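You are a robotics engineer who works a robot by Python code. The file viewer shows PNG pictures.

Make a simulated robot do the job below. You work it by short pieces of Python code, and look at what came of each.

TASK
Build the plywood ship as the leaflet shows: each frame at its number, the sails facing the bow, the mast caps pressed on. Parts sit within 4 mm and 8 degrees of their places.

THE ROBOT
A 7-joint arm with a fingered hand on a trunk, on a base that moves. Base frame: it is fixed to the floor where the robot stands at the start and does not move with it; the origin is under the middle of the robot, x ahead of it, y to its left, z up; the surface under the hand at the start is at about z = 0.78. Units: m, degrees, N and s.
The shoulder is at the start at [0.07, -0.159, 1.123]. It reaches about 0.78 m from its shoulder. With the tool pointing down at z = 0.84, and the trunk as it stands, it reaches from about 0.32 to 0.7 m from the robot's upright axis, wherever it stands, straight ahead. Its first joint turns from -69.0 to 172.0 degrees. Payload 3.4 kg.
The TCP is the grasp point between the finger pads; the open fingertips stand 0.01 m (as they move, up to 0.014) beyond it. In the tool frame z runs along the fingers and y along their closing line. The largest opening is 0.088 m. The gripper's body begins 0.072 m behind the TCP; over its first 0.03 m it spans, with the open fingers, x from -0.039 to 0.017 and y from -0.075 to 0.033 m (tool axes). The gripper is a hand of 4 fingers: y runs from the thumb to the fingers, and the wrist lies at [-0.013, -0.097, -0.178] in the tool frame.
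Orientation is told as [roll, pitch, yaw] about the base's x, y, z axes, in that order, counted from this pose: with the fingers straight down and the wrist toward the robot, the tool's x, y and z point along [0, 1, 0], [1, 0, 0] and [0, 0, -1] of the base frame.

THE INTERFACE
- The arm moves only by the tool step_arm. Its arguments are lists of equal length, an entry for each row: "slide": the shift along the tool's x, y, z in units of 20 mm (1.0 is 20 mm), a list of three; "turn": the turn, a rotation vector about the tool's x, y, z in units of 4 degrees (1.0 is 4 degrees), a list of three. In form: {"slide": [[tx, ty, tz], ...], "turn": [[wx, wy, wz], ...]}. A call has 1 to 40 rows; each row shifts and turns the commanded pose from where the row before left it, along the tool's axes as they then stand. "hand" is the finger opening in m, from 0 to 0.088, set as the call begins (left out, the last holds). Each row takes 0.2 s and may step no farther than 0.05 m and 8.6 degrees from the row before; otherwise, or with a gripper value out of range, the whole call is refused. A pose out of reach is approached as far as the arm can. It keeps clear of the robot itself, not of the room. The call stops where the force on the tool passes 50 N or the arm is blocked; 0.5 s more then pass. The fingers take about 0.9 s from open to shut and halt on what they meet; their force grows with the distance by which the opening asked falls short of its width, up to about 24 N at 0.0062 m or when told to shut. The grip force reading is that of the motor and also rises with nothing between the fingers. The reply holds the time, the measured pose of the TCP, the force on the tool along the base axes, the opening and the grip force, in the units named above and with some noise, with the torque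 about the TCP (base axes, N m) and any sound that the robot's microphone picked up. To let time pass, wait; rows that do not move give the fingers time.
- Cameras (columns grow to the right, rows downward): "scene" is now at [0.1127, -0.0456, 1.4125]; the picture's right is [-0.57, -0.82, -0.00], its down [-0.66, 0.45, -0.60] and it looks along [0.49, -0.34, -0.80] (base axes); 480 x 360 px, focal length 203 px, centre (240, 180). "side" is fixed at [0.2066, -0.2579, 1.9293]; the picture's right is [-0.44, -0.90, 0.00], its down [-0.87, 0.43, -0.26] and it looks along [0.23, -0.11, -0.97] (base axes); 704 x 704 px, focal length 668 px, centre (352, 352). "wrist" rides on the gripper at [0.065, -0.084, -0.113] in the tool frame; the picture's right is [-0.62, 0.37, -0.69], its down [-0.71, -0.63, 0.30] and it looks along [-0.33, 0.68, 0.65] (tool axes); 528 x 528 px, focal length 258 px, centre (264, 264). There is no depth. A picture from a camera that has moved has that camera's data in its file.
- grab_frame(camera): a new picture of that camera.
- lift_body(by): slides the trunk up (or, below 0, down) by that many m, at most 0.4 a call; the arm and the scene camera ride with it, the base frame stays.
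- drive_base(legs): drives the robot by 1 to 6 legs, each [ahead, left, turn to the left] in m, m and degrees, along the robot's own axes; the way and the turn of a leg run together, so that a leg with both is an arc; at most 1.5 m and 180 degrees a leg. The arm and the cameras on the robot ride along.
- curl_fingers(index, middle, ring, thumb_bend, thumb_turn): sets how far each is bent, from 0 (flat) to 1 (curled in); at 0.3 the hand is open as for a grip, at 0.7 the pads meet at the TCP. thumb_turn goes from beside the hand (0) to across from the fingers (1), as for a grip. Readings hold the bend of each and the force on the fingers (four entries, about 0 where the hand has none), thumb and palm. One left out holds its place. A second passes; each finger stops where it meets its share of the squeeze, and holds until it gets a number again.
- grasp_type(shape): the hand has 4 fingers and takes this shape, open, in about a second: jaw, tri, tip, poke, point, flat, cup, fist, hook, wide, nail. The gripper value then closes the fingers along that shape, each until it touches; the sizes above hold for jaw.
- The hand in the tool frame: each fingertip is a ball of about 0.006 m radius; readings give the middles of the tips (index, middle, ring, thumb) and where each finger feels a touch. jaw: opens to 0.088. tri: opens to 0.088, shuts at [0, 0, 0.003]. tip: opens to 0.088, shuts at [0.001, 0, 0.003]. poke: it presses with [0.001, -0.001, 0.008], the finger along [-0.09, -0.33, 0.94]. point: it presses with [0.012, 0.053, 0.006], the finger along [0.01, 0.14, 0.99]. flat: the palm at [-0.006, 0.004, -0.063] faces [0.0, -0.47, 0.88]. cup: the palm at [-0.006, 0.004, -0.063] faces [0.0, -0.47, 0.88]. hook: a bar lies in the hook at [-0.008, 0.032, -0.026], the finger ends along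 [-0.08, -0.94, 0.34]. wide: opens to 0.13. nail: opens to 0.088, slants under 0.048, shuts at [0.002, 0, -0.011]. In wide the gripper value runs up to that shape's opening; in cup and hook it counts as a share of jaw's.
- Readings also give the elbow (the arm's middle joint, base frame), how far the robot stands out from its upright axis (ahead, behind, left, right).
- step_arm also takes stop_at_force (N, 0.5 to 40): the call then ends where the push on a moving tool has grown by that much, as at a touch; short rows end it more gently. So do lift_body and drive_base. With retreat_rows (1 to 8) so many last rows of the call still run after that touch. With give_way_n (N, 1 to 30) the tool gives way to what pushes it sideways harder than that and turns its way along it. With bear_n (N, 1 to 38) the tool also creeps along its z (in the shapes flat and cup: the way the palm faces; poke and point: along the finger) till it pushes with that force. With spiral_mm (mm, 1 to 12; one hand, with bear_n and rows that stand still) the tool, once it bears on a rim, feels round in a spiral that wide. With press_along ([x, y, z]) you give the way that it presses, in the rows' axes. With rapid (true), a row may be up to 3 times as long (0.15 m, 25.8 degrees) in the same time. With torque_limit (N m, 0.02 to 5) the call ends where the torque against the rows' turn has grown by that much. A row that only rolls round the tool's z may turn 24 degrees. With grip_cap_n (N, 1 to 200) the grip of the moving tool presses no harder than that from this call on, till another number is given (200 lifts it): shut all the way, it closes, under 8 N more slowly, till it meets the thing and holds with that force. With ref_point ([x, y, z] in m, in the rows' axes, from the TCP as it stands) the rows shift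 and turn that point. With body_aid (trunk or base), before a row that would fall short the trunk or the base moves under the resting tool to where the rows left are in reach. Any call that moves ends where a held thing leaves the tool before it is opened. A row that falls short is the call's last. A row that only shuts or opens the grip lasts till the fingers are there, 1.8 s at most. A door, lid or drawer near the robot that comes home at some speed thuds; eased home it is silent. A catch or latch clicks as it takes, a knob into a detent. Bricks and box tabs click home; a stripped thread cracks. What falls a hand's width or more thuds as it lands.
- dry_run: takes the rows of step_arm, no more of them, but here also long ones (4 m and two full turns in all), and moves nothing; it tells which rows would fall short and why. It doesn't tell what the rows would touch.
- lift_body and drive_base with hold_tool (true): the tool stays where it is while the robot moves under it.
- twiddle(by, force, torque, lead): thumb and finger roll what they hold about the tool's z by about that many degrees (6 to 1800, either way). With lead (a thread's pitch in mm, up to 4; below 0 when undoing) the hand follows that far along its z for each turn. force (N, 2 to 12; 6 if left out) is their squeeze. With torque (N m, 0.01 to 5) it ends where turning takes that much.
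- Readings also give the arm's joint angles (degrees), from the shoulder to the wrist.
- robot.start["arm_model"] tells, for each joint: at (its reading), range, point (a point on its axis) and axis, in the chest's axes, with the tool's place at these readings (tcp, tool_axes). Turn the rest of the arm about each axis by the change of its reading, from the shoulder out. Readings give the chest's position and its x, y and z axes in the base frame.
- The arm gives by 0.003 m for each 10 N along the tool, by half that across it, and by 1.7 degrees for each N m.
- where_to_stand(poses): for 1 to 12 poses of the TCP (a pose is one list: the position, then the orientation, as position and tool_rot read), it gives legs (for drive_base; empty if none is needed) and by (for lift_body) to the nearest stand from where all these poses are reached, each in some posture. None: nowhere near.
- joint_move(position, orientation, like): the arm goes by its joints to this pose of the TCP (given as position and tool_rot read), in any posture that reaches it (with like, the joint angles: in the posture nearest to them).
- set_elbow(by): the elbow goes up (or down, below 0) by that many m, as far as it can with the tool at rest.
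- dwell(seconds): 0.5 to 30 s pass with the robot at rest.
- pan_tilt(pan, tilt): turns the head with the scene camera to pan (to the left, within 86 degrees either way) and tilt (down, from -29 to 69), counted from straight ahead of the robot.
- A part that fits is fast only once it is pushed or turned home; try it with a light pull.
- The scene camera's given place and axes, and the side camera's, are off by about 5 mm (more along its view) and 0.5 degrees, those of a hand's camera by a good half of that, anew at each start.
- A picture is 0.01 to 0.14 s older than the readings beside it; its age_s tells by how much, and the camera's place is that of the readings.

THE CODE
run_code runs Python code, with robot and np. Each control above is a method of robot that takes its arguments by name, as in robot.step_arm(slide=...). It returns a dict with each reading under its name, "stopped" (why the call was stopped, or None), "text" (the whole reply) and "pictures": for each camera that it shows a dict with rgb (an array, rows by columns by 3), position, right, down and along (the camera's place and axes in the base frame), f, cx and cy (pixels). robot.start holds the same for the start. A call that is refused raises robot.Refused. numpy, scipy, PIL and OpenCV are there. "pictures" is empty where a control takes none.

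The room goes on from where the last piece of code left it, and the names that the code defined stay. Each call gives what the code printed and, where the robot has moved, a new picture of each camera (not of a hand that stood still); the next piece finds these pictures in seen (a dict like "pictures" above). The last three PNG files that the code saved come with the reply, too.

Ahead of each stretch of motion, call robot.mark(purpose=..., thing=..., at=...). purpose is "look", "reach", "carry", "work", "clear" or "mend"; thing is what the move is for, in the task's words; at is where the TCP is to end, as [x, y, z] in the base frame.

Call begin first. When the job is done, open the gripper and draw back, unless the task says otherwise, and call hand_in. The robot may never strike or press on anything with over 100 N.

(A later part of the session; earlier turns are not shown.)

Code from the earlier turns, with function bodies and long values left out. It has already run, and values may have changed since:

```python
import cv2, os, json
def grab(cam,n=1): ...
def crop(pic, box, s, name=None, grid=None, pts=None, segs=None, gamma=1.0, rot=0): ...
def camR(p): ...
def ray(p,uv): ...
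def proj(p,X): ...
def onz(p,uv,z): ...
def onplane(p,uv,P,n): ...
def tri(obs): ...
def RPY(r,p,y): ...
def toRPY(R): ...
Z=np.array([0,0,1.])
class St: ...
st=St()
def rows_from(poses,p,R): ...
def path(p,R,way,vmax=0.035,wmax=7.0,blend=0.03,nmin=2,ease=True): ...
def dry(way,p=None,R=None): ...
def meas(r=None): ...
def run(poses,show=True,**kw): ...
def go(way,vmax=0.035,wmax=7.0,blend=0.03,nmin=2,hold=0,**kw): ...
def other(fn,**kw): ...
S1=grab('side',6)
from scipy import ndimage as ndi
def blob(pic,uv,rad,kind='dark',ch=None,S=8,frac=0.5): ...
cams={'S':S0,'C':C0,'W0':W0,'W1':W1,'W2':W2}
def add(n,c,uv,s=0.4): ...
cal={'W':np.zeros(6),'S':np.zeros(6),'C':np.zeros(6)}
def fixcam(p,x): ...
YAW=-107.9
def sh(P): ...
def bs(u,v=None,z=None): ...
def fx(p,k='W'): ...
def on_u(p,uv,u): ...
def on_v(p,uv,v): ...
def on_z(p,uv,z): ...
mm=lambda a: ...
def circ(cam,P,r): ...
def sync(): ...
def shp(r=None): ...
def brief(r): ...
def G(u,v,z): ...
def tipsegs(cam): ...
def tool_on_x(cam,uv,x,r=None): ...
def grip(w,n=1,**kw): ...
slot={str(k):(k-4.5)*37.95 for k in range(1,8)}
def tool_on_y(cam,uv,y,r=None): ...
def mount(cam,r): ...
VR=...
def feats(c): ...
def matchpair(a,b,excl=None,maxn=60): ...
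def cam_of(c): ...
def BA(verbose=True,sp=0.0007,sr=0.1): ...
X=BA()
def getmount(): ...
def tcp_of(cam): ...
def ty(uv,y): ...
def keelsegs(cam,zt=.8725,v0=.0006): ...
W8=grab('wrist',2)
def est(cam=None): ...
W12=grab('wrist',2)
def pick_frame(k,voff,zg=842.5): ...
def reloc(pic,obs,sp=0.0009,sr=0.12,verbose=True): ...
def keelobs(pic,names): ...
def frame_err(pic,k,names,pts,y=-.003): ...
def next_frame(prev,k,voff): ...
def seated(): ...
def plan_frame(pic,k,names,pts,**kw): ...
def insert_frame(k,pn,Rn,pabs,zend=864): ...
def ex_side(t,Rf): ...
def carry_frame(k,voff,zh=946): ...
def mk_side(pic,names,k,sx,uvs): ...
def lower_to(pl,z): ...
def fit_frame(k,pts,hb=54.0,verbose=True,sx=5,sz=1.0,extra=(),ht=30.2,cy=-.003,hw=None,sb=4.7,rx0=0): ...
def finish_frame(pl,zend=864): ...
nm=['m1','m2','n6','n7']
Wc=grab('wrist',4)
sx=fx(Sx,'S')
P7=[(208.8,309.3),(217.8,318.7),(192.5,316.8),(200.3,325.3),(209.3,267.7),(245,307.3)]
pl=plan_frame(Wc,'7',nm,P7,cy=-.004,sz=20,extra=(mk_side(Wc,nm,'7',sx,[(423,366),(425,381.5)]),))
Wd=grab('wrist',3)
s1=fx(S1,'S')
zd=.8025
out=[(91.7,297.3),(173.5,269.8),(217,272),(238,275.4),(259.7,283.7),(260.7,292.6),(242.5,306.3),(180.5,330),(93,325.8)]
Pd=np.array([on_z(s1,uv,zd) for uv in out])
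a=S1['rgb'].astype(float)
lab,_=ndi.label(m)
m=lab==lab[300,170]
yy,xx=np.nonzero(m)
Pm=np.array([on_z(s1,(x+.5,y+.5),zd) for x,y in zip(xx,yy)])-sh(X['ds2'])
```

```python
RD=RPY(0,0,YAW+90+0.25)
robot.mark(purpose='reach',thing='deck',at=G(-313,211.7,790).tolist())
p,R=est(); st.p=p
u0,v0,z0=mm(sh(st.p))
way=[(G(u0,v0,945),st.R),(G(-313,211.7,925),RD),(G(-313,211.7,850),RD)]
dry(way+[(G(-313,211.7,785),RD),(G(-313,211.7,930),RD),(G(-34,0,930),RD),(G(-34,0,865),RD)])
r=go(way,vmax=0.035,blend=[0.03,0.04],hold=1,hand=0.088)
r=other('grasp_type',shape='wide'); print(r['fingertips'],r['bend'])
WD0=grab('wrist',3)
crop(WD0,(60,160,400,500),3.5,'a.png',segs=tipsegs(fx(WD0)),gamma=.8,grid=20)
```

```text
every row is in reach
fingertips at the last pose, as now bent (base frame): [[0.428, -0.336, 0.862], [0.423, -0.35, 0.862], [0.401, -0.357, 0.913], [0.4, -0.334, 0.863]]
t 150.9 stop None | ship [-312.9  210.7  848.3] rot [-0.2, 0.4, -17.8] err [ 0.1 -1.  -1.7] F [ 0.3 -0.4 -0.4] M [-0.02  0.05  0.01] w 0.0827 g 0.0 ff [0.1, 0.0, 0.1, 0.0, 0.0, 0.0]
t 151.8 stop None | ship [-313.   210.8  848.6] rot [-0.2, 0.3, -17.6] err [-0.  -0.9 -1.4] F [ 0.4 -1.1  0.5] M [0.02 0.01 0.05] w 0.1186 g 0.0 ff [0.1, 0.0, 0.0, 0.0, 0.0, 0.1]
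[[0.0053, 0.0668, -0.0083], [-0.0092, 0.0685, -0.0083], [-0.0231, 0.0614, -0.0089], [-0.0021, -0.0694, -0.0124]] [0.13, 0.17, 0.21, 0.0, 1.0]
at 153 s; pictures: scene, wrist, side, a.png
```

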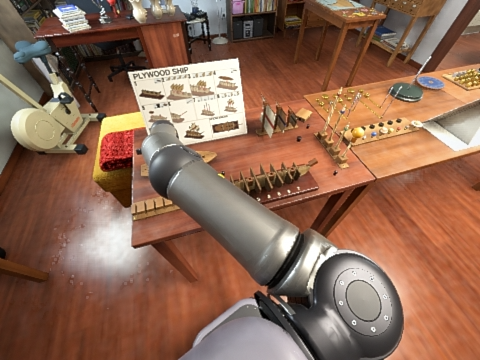

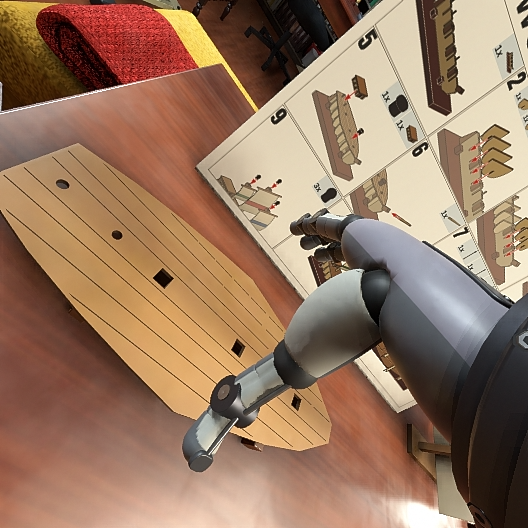

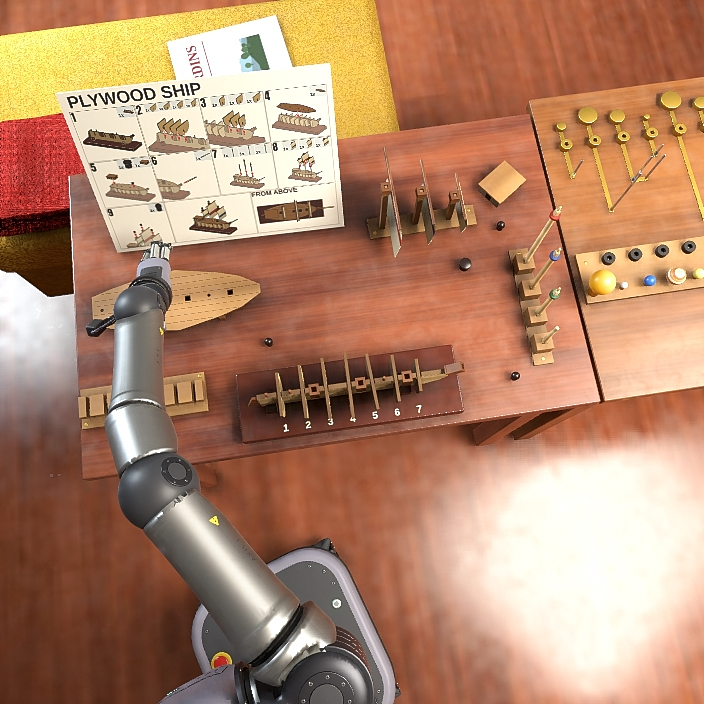

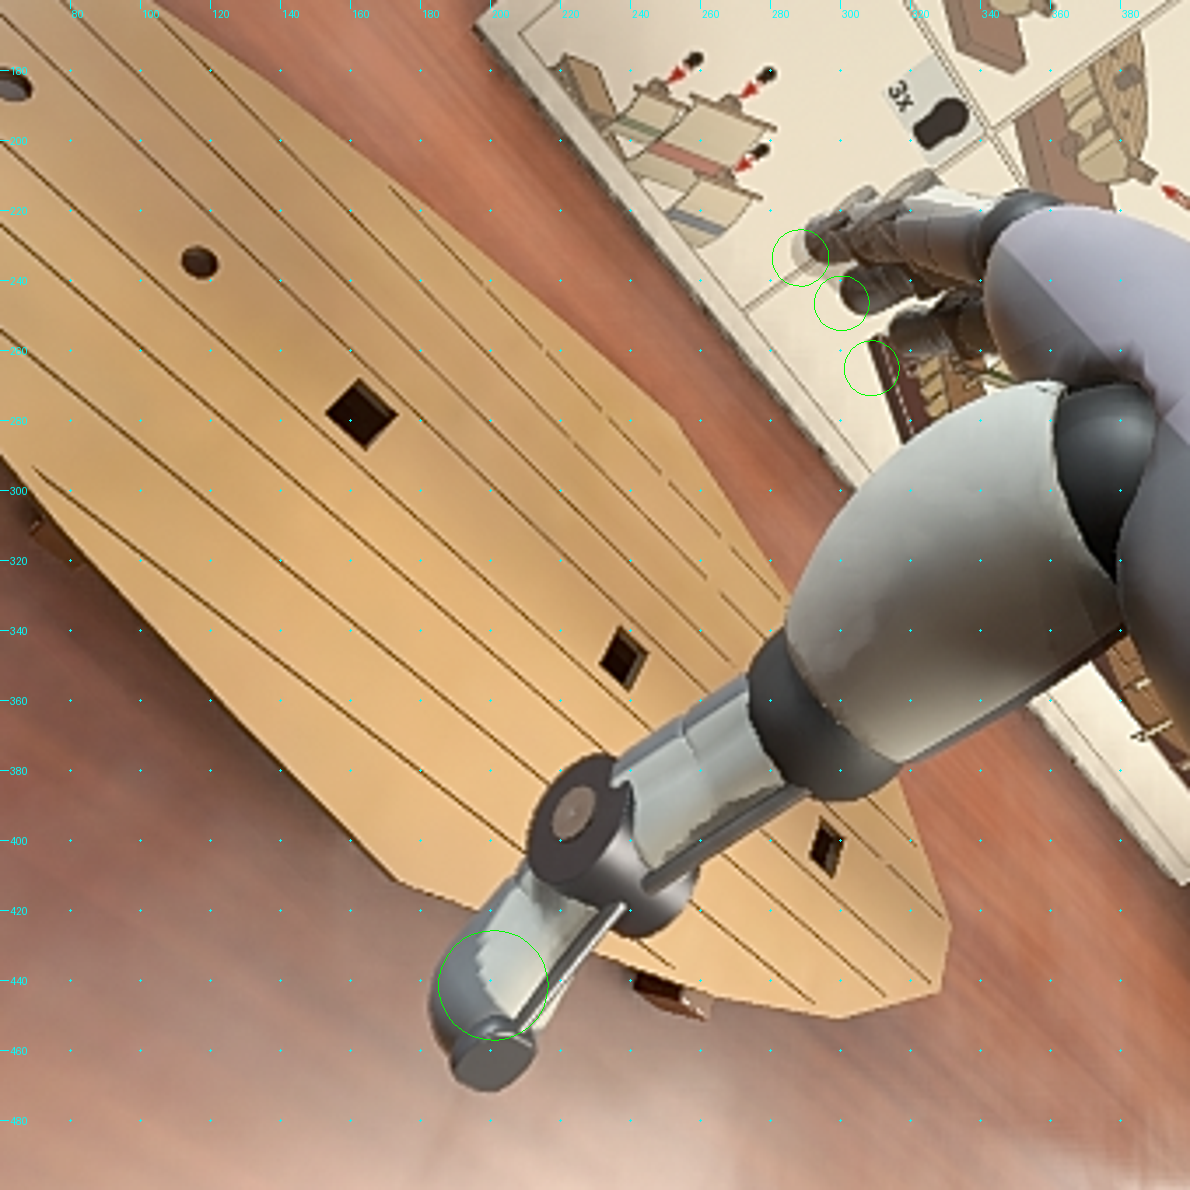

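```python
WD0=grab('wrist',4); cams['WD0']=WD0
def rectify(pic,P,ex,ey,w,h,s):
    gx,gy=np.meshgrid(np.arange(w*s)/s,np.arange(h*s)/s); Pw=P+gx[...,None]*ex/1000+gy[...,None]*ey/1000
    uv=(proj(pic,Pw)-.5).astype(np.float32); return cv2.remap(pic['rgb'],uv[...,0],uv[...,1],cv2.INTER_CUBIC)
crop(WD0,(290,40,470,250),7,'a.png',rot=118+0)
c=fx(WD0)
for n in ['dh1','dh2','ds1','ds2','ds3']:
    uv=proj(c,X[n]); q=blob(WD0,uv,12 if n[1]=='s' else 9); print(n,uv,np.round(q,1))
crop(WD0,(0,130,200,310),6,'b.png',grid=10)
```

```text
dh1 [ 62.7626 184.9534] [ 62.7 184.2]
dh2 [116.9992 235.5828] [117.1 235.1]
ds1 [163.6078 278.708 ] [163.3 278.3]
ds2 [238.3946 348.1621] [238.3 348.2]
ds3 [296.271  401.7653] [296.3 402.3]
at 153 s; pictures: a.png, b.png
```

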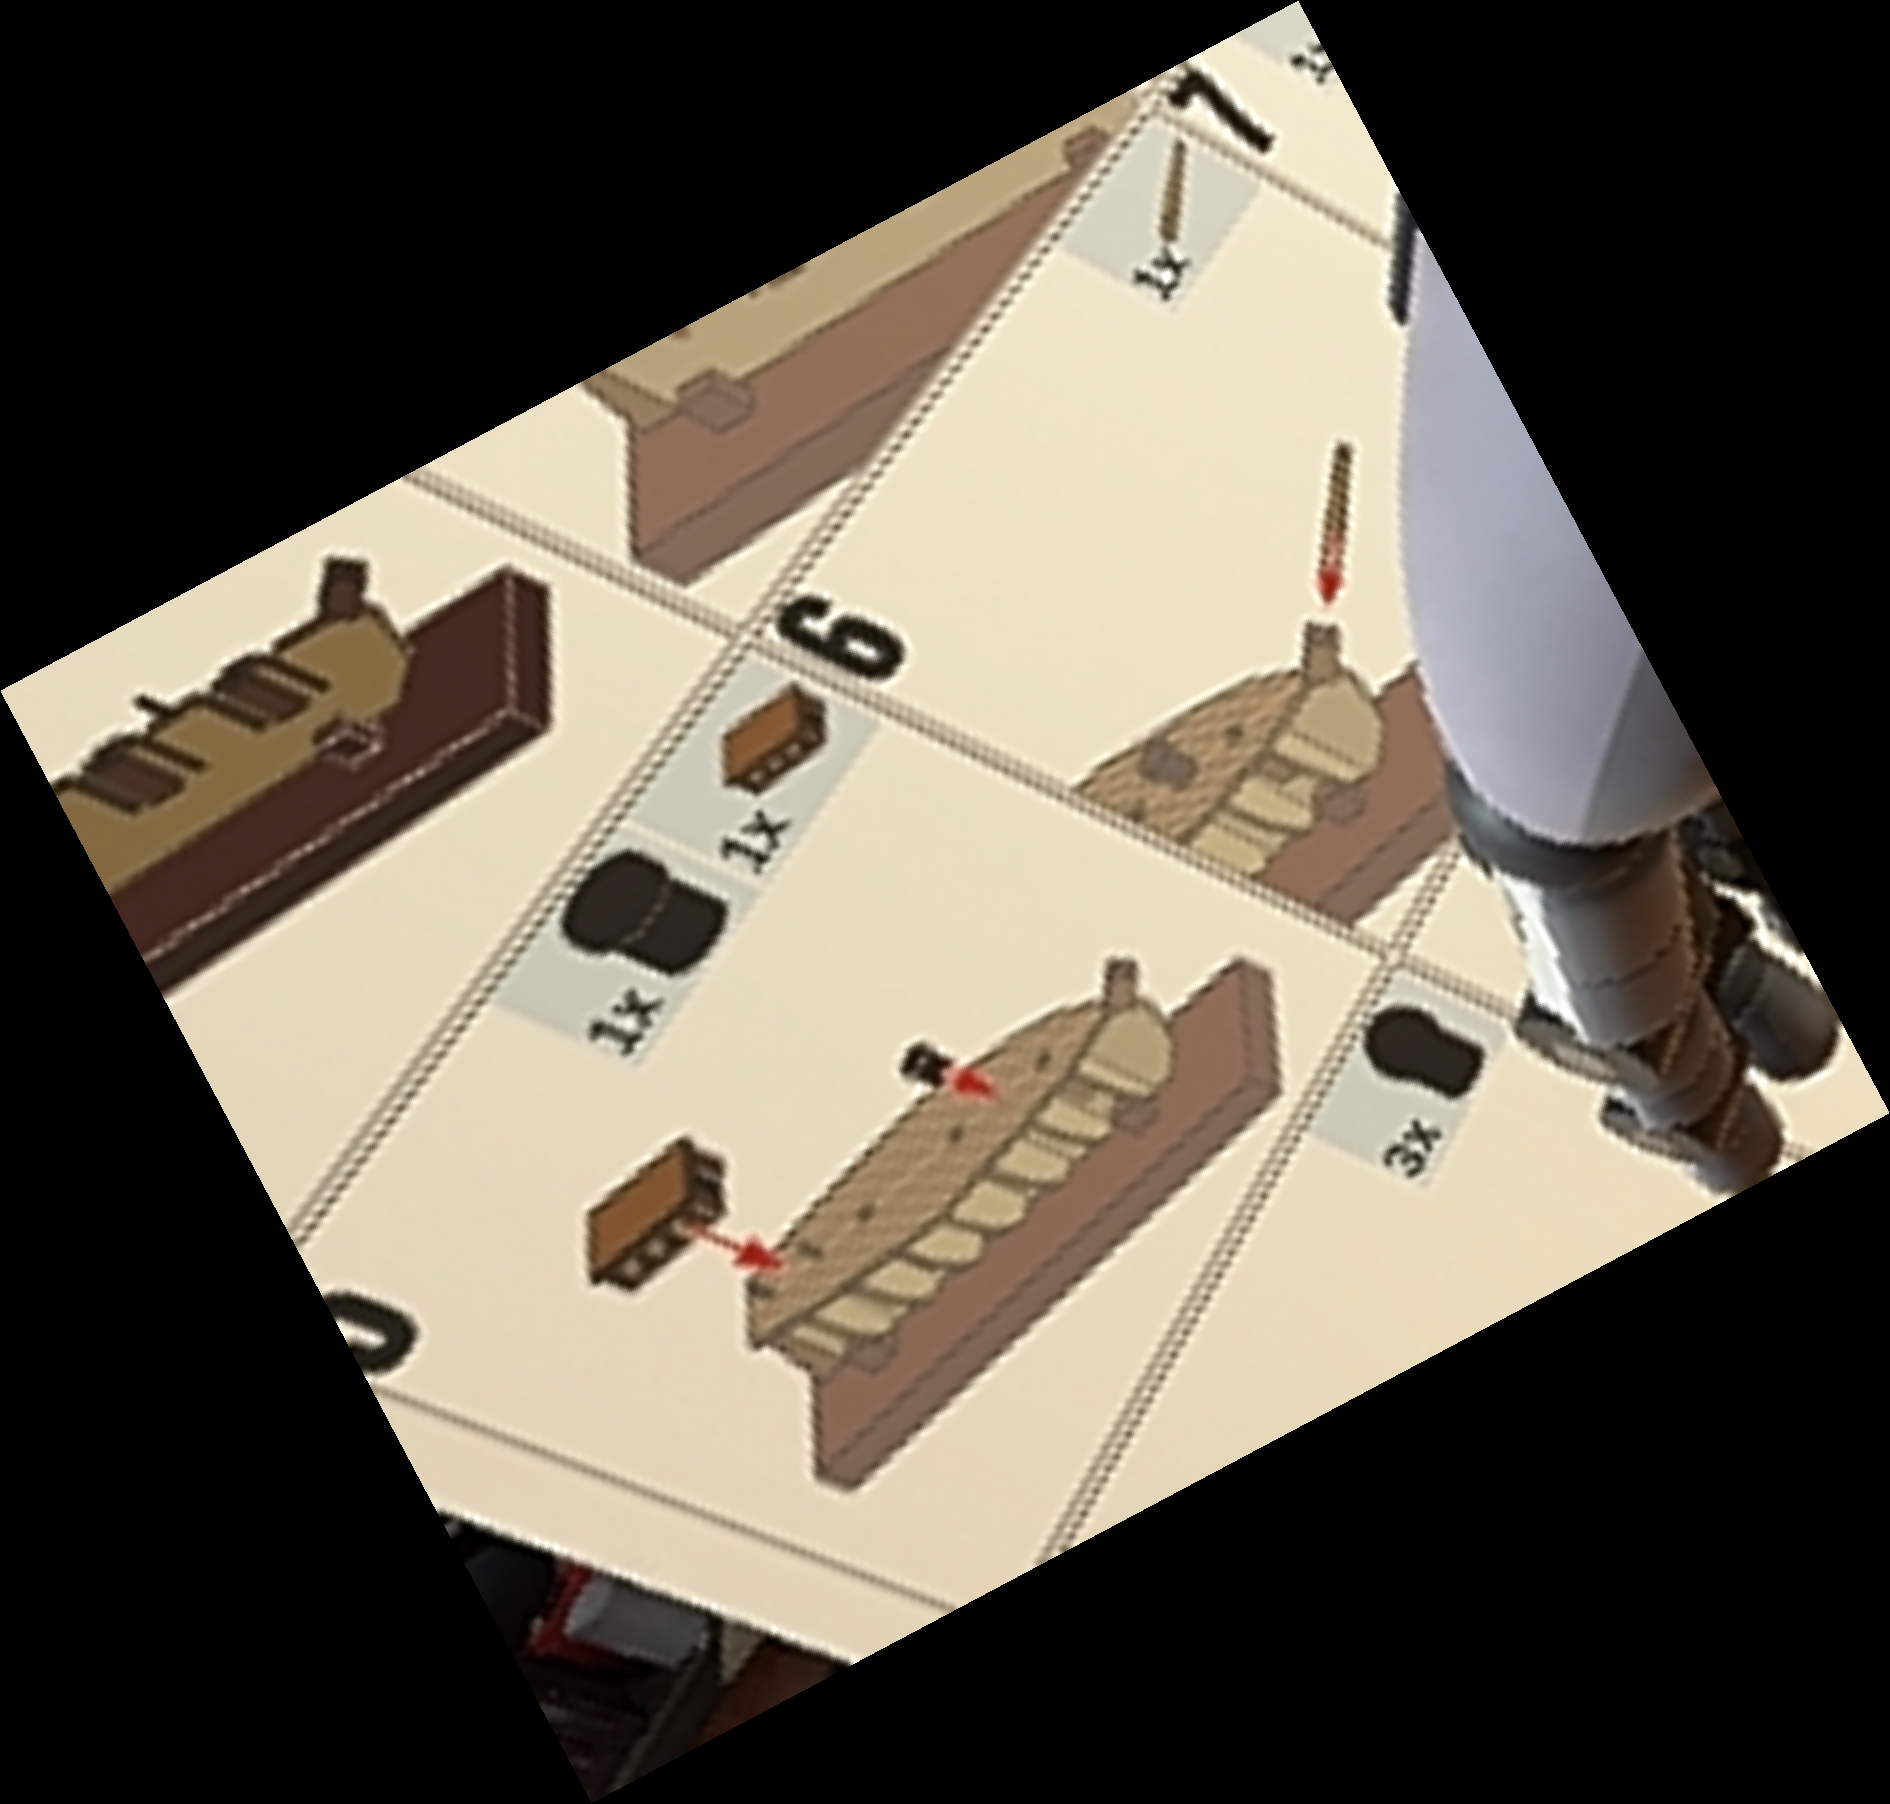

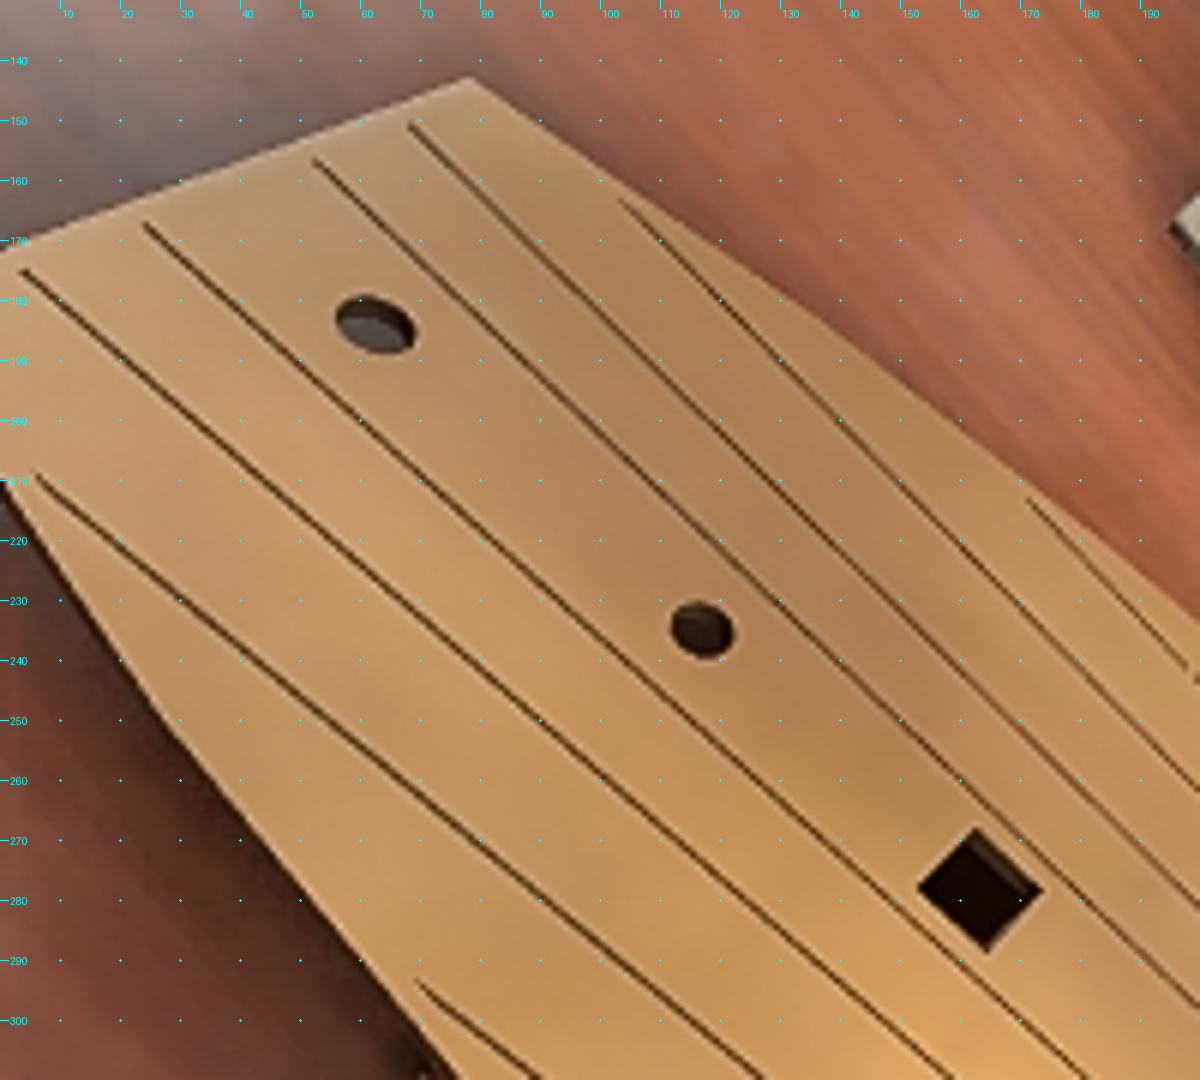

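```python
VR['WD0']=st.last
for n in ['dh1','dh2','ds1','ds2','ds3']: add(n,'WD0',blob(WD0,proj(c,X[n]),12 if n[1]=='s' else 9),.25)
X=BA(False); MT=getmount(); print(mm(cal['W'][:3]),mm(MT['position']))
for n in ['m1','m2','m3','dh1','dh2','ds1','ds2','dh3','ds3']: print(n,mm(sh(X[n])),end='; ')
p,R=tcp_of(cam_of('WD0')); print('\ntcp',mm(sh(p)))
tx=lambda uv,x: onplane(MT,uv,np.array([x,0,0.]),np.array([1.,0,0]))
print('thumb IP',mm(tx((224,392),.004)))
st.p=p
r=go([(G(-313,211.7,796),RD)],vmax=0.012,hand=0.123,stop_at_force=3,hold=1); print(r['fingertips'])
WD1=grab('wrist',3)
crop(WD1,(100,180,380,500),4,'a.png',segs=tipsegs(fx(WD1)),gamma=.8,grid=20)
```

```text
[ 1.   1.1 -0.9] [  63.8  -85.2 -114.3]
m1 [-75.7   0.8 872.7]; m2 [  0.1   0.7 872.4]; m3 [ 76.1   0.5 872.4]; dh1 [-431.2  211.4  801.8]; dh2 [-393.   211.2  802.4]; ds1 [-355.   211.5  802.1]; ds2 [-279.   211.8  802.3]; dh3 [-241.3  212.4  801.8]; ds3 [-203.   212.2  802.4]; 
tcp [-312.8  211.2  848.6]
thumb IP [  4.  -53.3 -21. ]
t 155.5 stop None | ship [-312.7  210.9  795.4] rot [-0.2, 0.3, -17.7] err [ 0.3 -0.8 -0.6] F [-0.7 -0.3  0.7] M [-0.01 -0.03  0.01] w 0.1229 g 0.0 ff [0.0, 0.0, 0.0, 0.1, 0.0, 0.1]
[[0.0052, 0.0672, -0.0096], [-0.0091, 0.0686, -0.0081], [-0.0232, 0.0678, -0.0108], [0.0, -0.0679, -0.01]]
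at 155 s; pictures: scene, wrist, side, a.png
```

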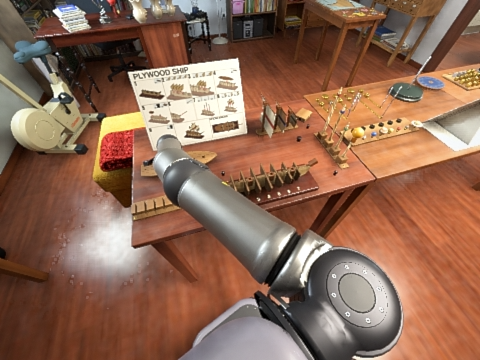

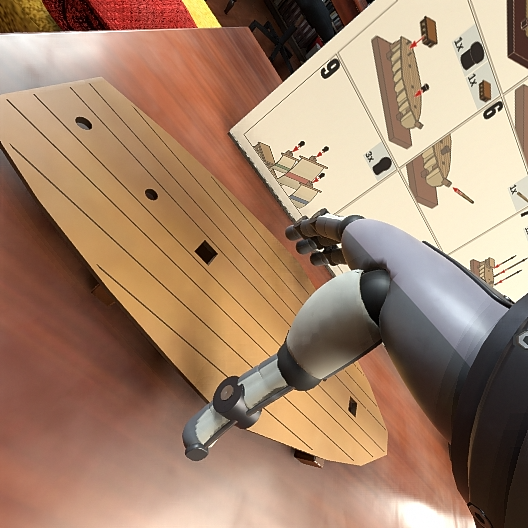

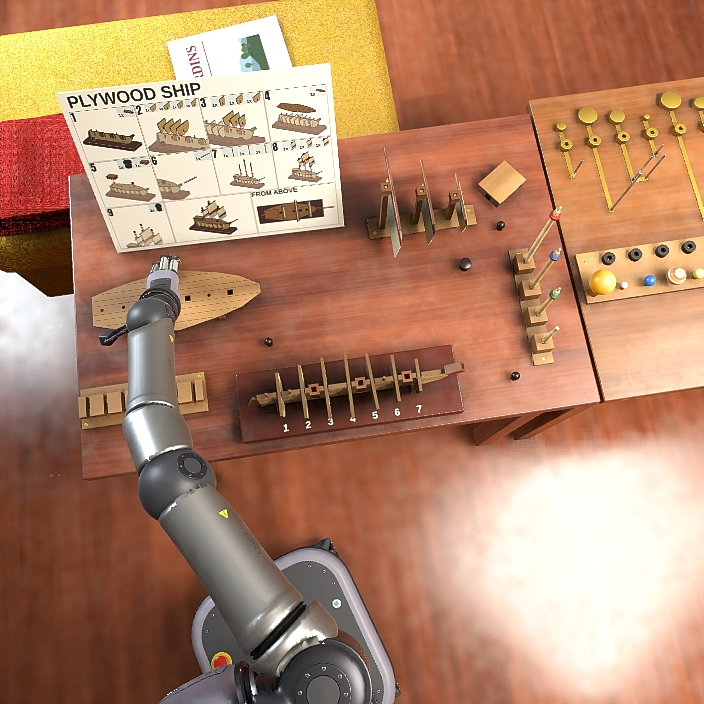

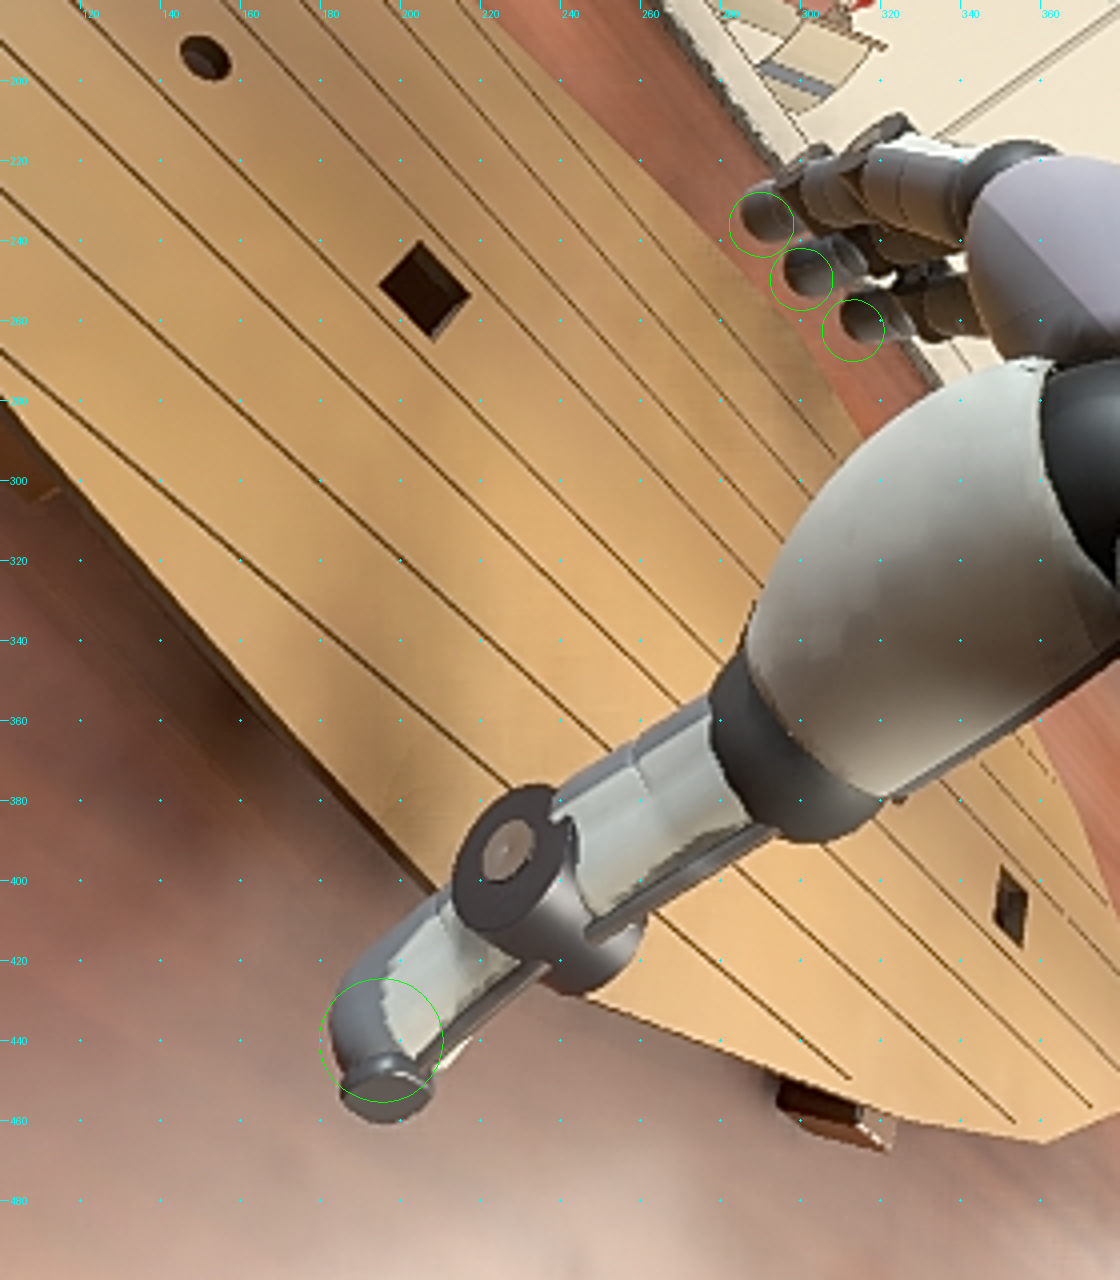

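```python
print(st.last['bend'])
r=run([(st.p+Z*0.0012,st.R)]*4,hand=0.09,grip_cap_n=12); print(r['fingertips'],r['bend'])
WD2=grab('wrist',3)
crop(WD2,(100,180,380,500),4,'a.png',segs=tipsegs(fx(WD2)),gamma=.8,grid=20)
```

```text
[0.17, 0.18, 0.15, 0.0, 1.0]
t 156.8 stop None | ship [-313.3  211.9  800.8] rot [-0.2, 0.6, -17.6] err [-0.3  0.2  3.6] F [-0.3  2.5  5.7] M [-0.3  -0.01  0.  ] w 0.0998 g 11.0 ff [4.4, 2.3, 0.0, 0.0, 7.9, 0.0]
    {'mean force': [0.77, -0.09, 3.35], 'touch': [[0.0054, 0.0483, -0.0001], [-0.0101, 0.0495, 0.0006], None, [0.0005, -0.0577, 0.0022]]}
[[0.0051, 0.0519, 0.0009], [-0.0092, 0.0542, 0.0009], [-0.0231, 0.0561, -0.0023], [0.001, -0.0574, -0.0023]] [0.29, 0.28, 0.26, 0.01, 0.99]
at 157 s; pictures: scene, wrist, side, a.png
```

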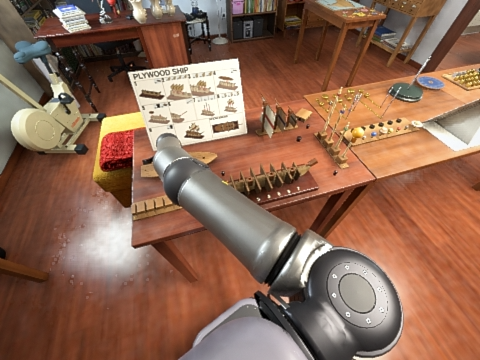

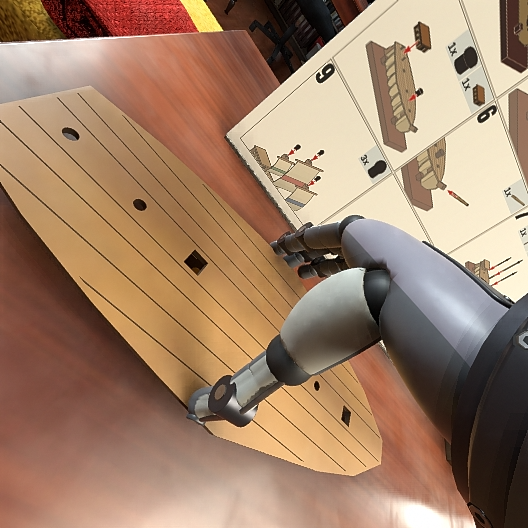

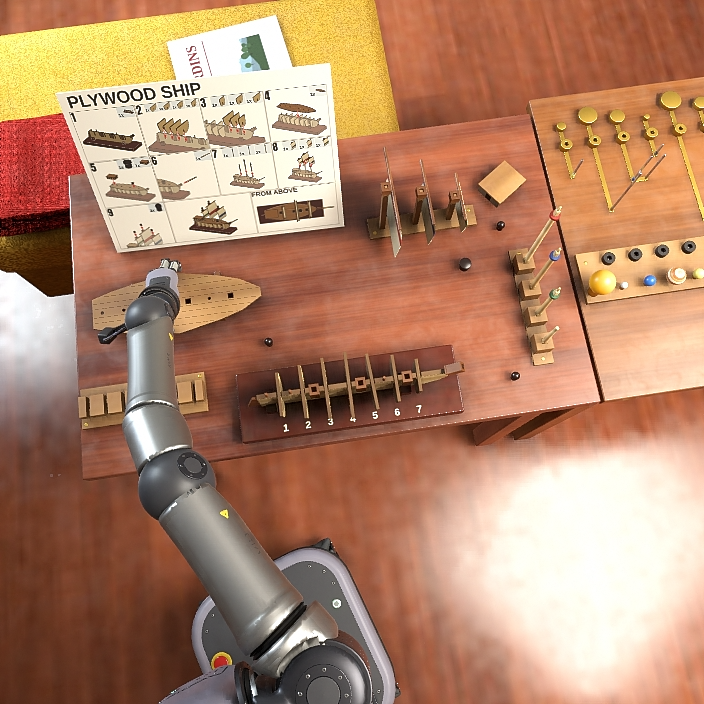

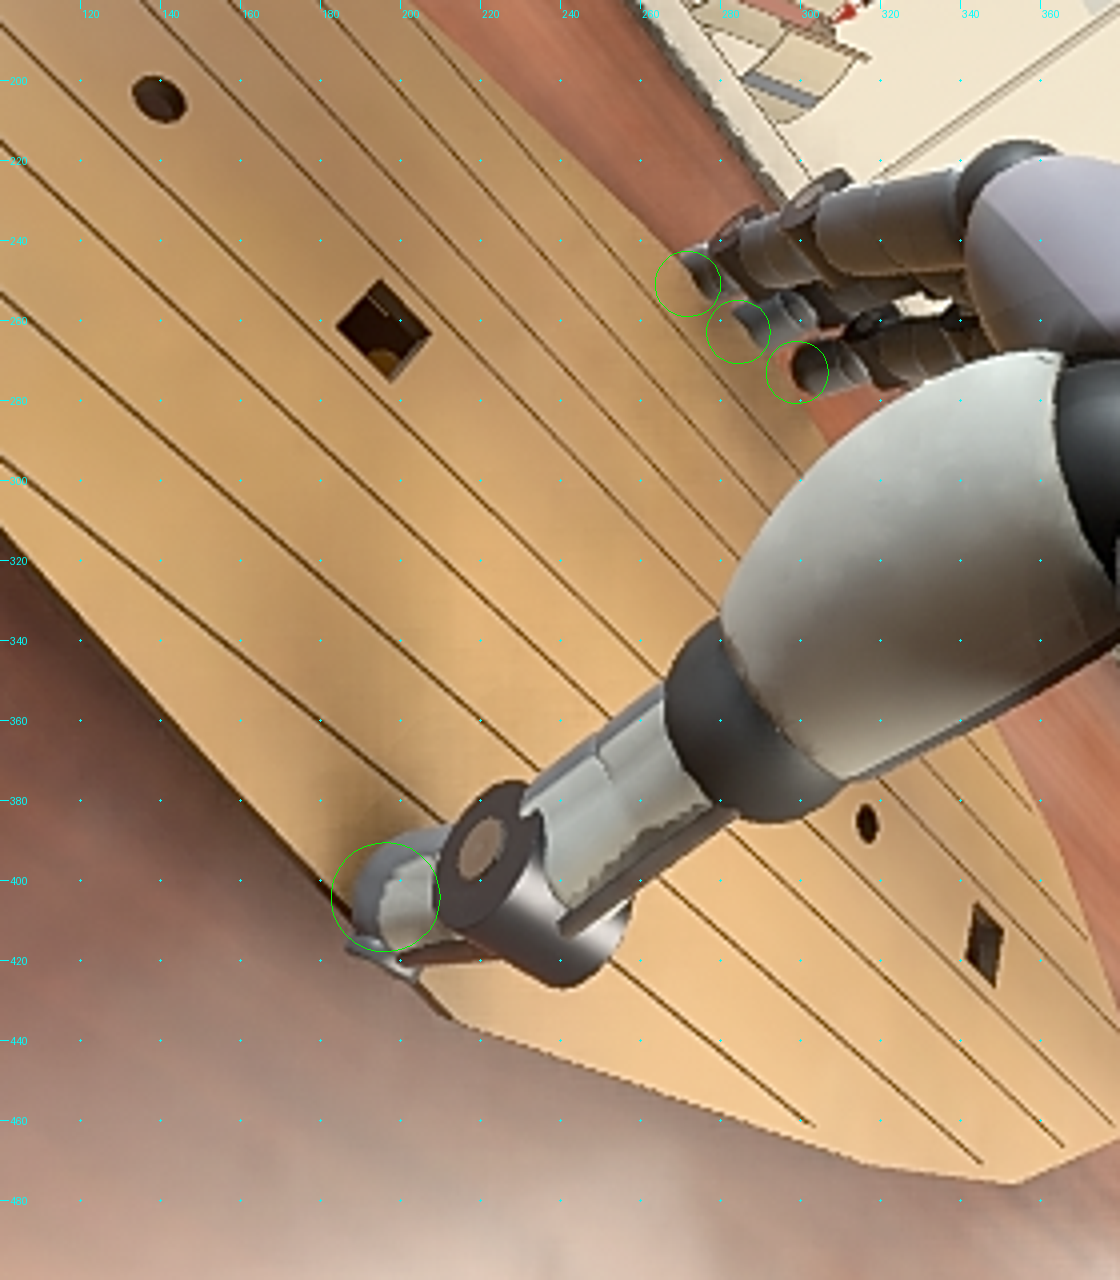

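```python
robot.mark(purpose='mend',thing='deck',at=G(-313,207,793).tolist())
print('thumb IP',mm(tx((219,391),.005)))
r=run([(st.p,st.R)]*3,hand=0.13); print(r['fingertips'],r['bend'])
WD3=grab('wrist',3); c=fx(WD3)
deckM={'dh1':-152.0,'dh2':-114.0,'ds1':-76.0,'ds2':0.,'dh3':38.0,'ds3':76.0}
print(mm(sh(tcp_of(c)[0])))
crop(WD3,(40,80,400,500),3,'a.png',segs=tipsegs(c),gamma=.8,grid=20)
```

```text
thumb IP [  5.  -53.5 -18.9]
t 159.2 stop None | ship [-313.3  212.3  802.5] rot [0.0, 0.9, -17.6] err [-0.3  0.6  5.3] F [ 0.7  0.4 -0.5] M [0. 0. 0.] w 0.1298 g 0.0 ff [0.0, 0.1, 0.0, 0.1, 0.0, 0.0]
    {'mean force': [1.02, -0.24, 2.63]}
[[0.0045, 0.0699, -0.0125], [-0.0092, 0.0708, -0.0111], [-0.0221, 0.0717, -0.0138], [-0.0006, -0.0708, -0.0148]] [0.13, 0.15, 0.12, 0.0, 1.0]
[-313.2  212.7  801.5]
at 159 s; pictures: scene, wrist, side, a.png
```

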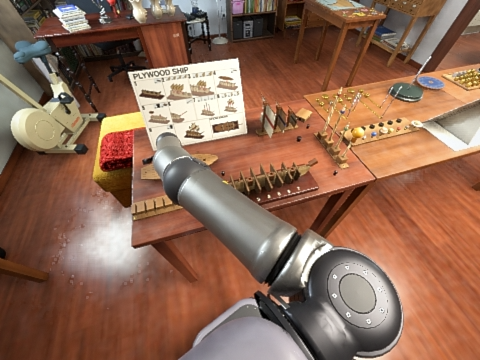

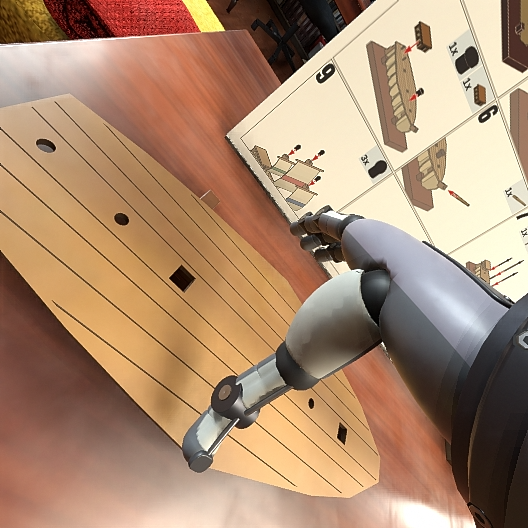

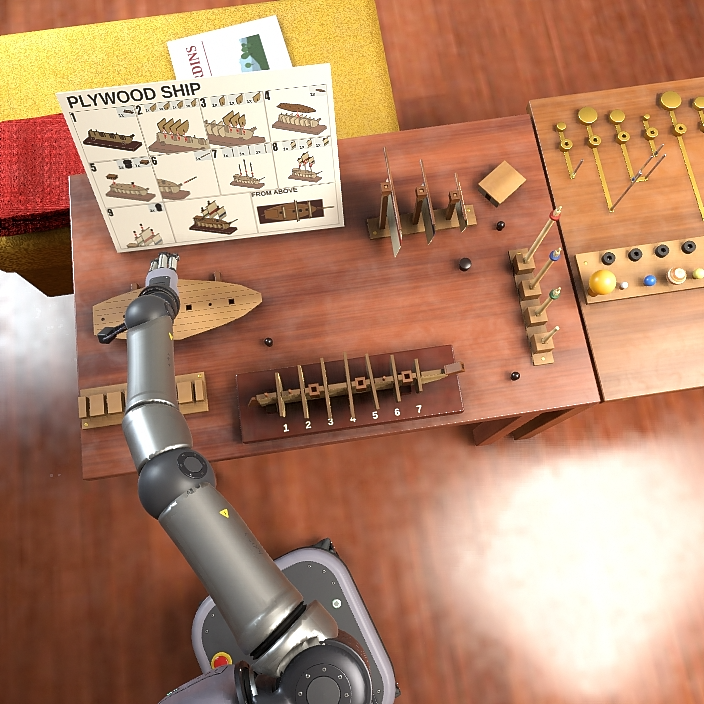

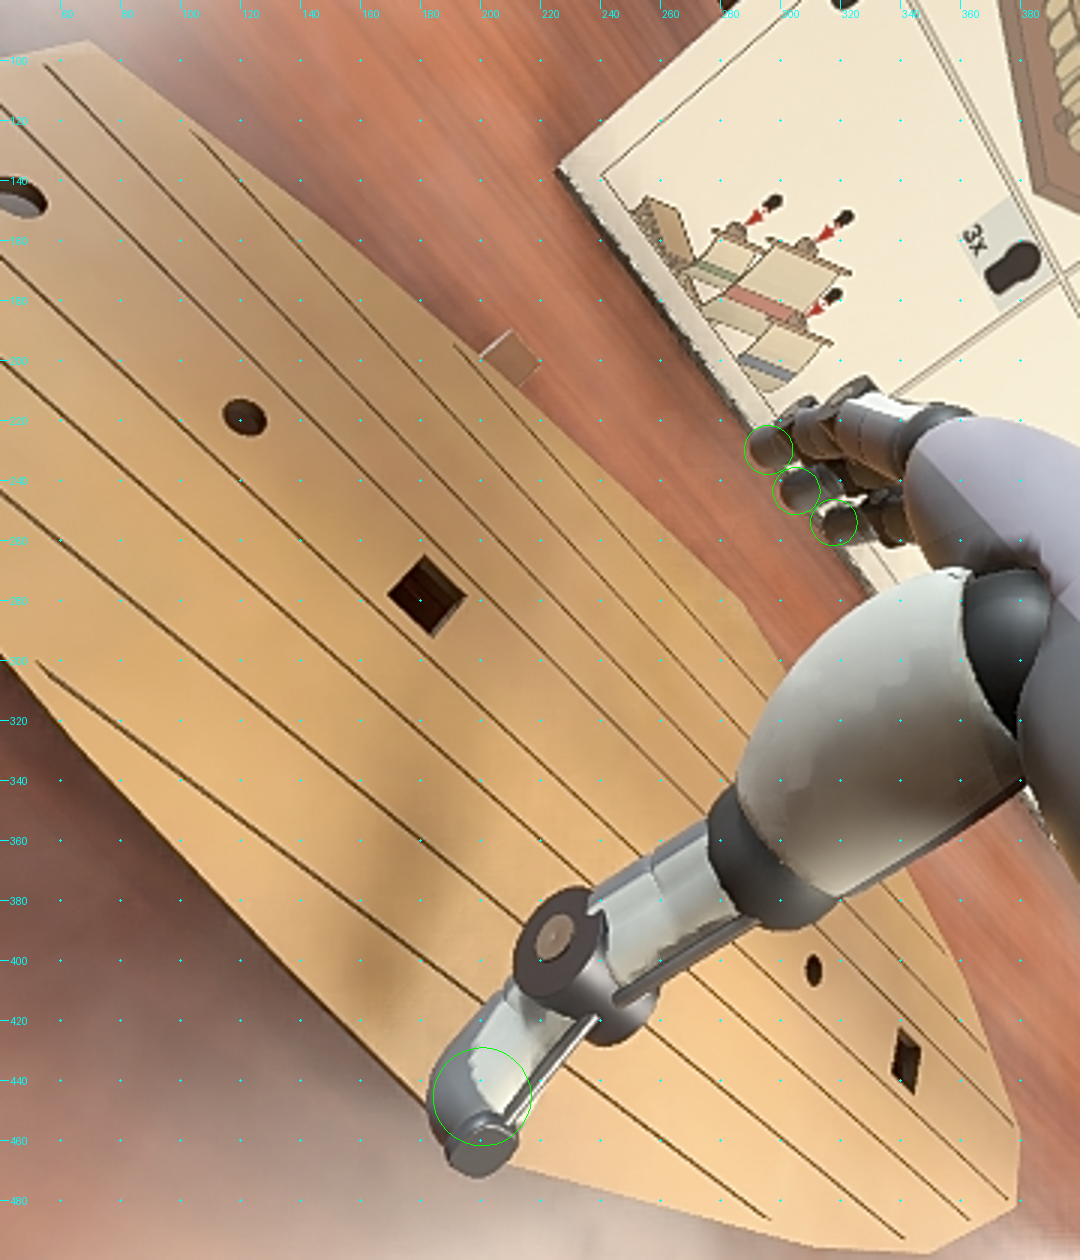

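```python
def deck_pose(cam,uvs,z=.8022):
    P=np.array([on_z(cam,uv,z) for uv in uvs.values()])*1000; m=np.array([deckM[k] for k in uvs])
    su=np.polyfit(m,P[:,0],1); sv=np.polyfit(m,P[:,1],1); print('scale',su[0].round(4),'ds2 at',su[1].round(1),sv[1].round(1),'yaw',np.degrees(sv[0]).round(2)); return su[1],sv[1],np.degrees(sv[0])
uvs={'dh1':blob(WD3,(45.5,145),13,frac=.7),'dh2':blob(WD3,(121.5,219),11),'ds1':blob(WD3,(182,278.5),16),'dh3':blob(WD3,(311,403),8),'ds3':blob(WD3,(342,433),13)}
du_,dv_,dy_=deck_pose(c,uvs)
Sx=grab('side',4); sx=fx(Sx,'S'); print(deck_pose(sx,{'ds2':blob(Sx,(188.5,307),5),'dh3':blob(Sx,(209.7,304),4),'ds3':blob(Sx,(231,301),5)}))
p,R=est(WD3); st.p,st.R=p,R
RD=RPY(0,0,YAW+90+dy_); gu,gv=du_-34,dv_-34*np.radians(dy_)+0.7
r=go([(G(gu,gv+6,812),RD),(G(gu,gv,812),RD)],vmax=0.012,hold=1,hand=0.13)
r=run([(st.p,st.R)]*2,hand=0.118); print(r['fingertips'])
p,R=est(); print(mm(sh(p))); st.p=p
r=go([(G(gu,gv,794.5),RD)],vmax=0.005,stop_at_force=2,hold=1); print(r['fingertips'])
WD4=grab('wrist',3); print(mm(sh(tcp_of(fx(WD4))[0])))
crop(WD4,(100,180,380,500),4,'a.png',segs=tipsegs(fx(WD4)),gamma=.8,grid=20)
```

```text
scale 1.0009 ds2 at -278.6 195.2 yaw 0.09
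scale 0.9979 ds2 at -278.4 194.4 yaw 0.11
(np.float64(-278.40860191433285), np.float64(194.4372781114429), np.float64(0.10869335038998414))
t 160.4 stop None | ship [-312.9  195.2  807.2] rot [0.0, -0.5, -18.2] err [-0.3 -0.6 -4.8] F [-0.5  1.   1.2] M [-0.03 -0.02  0.03] w 0.1298 g 0.1 ff [0.0, 0.0, 0.0, 0.0, 0.0, 0.0]
t 161.7 stop None | ship [-312.9  195.2  807.1] rot [-0.1, -0.4, -18.2] err [-0.3 -0.6 -4.9] F [ 0.   0.2 -0.2] M [-0.01 -0.    0.  ] w 0.118 g 0.0 ff [0.0, 0.0, 0.0, 0.0, 0.0, 0.1]
    {'mean force': [-0.01, 0.01, 0.11]}
[[0.0043, 0.0638, -0.0062], [-0.0099, 0.0648, -0.0062], [-0.0227, 0.0659, -0.0099], [0.0003, -0.0652, -0.0072]]
[-312.7  195.4  807. ]
t 163.2 stop None | ship [-310.8  194.9  794.6] rot [-0.1, -0.5, -18.2] err [ 1.8 -0.9  0.1] F [ 0.6 -0.2 -0.6] M [-0.03 -0.01 -0.01] w 0.1181 g 0.1 ff [0.0, 0.0, 0.1, 0.1, 0.1, 0.1]
[[0.0043, 0.0638, -0.0062], [-0.0099, 0.0648, -0.0062], [-0.0227, 0.0659, -0.0099], [-0.0002, -0.0652, -0.0086]]
[-311.9  196.3  794.2]
at 163 s; pictures: scene, wrist, side, a.png
```

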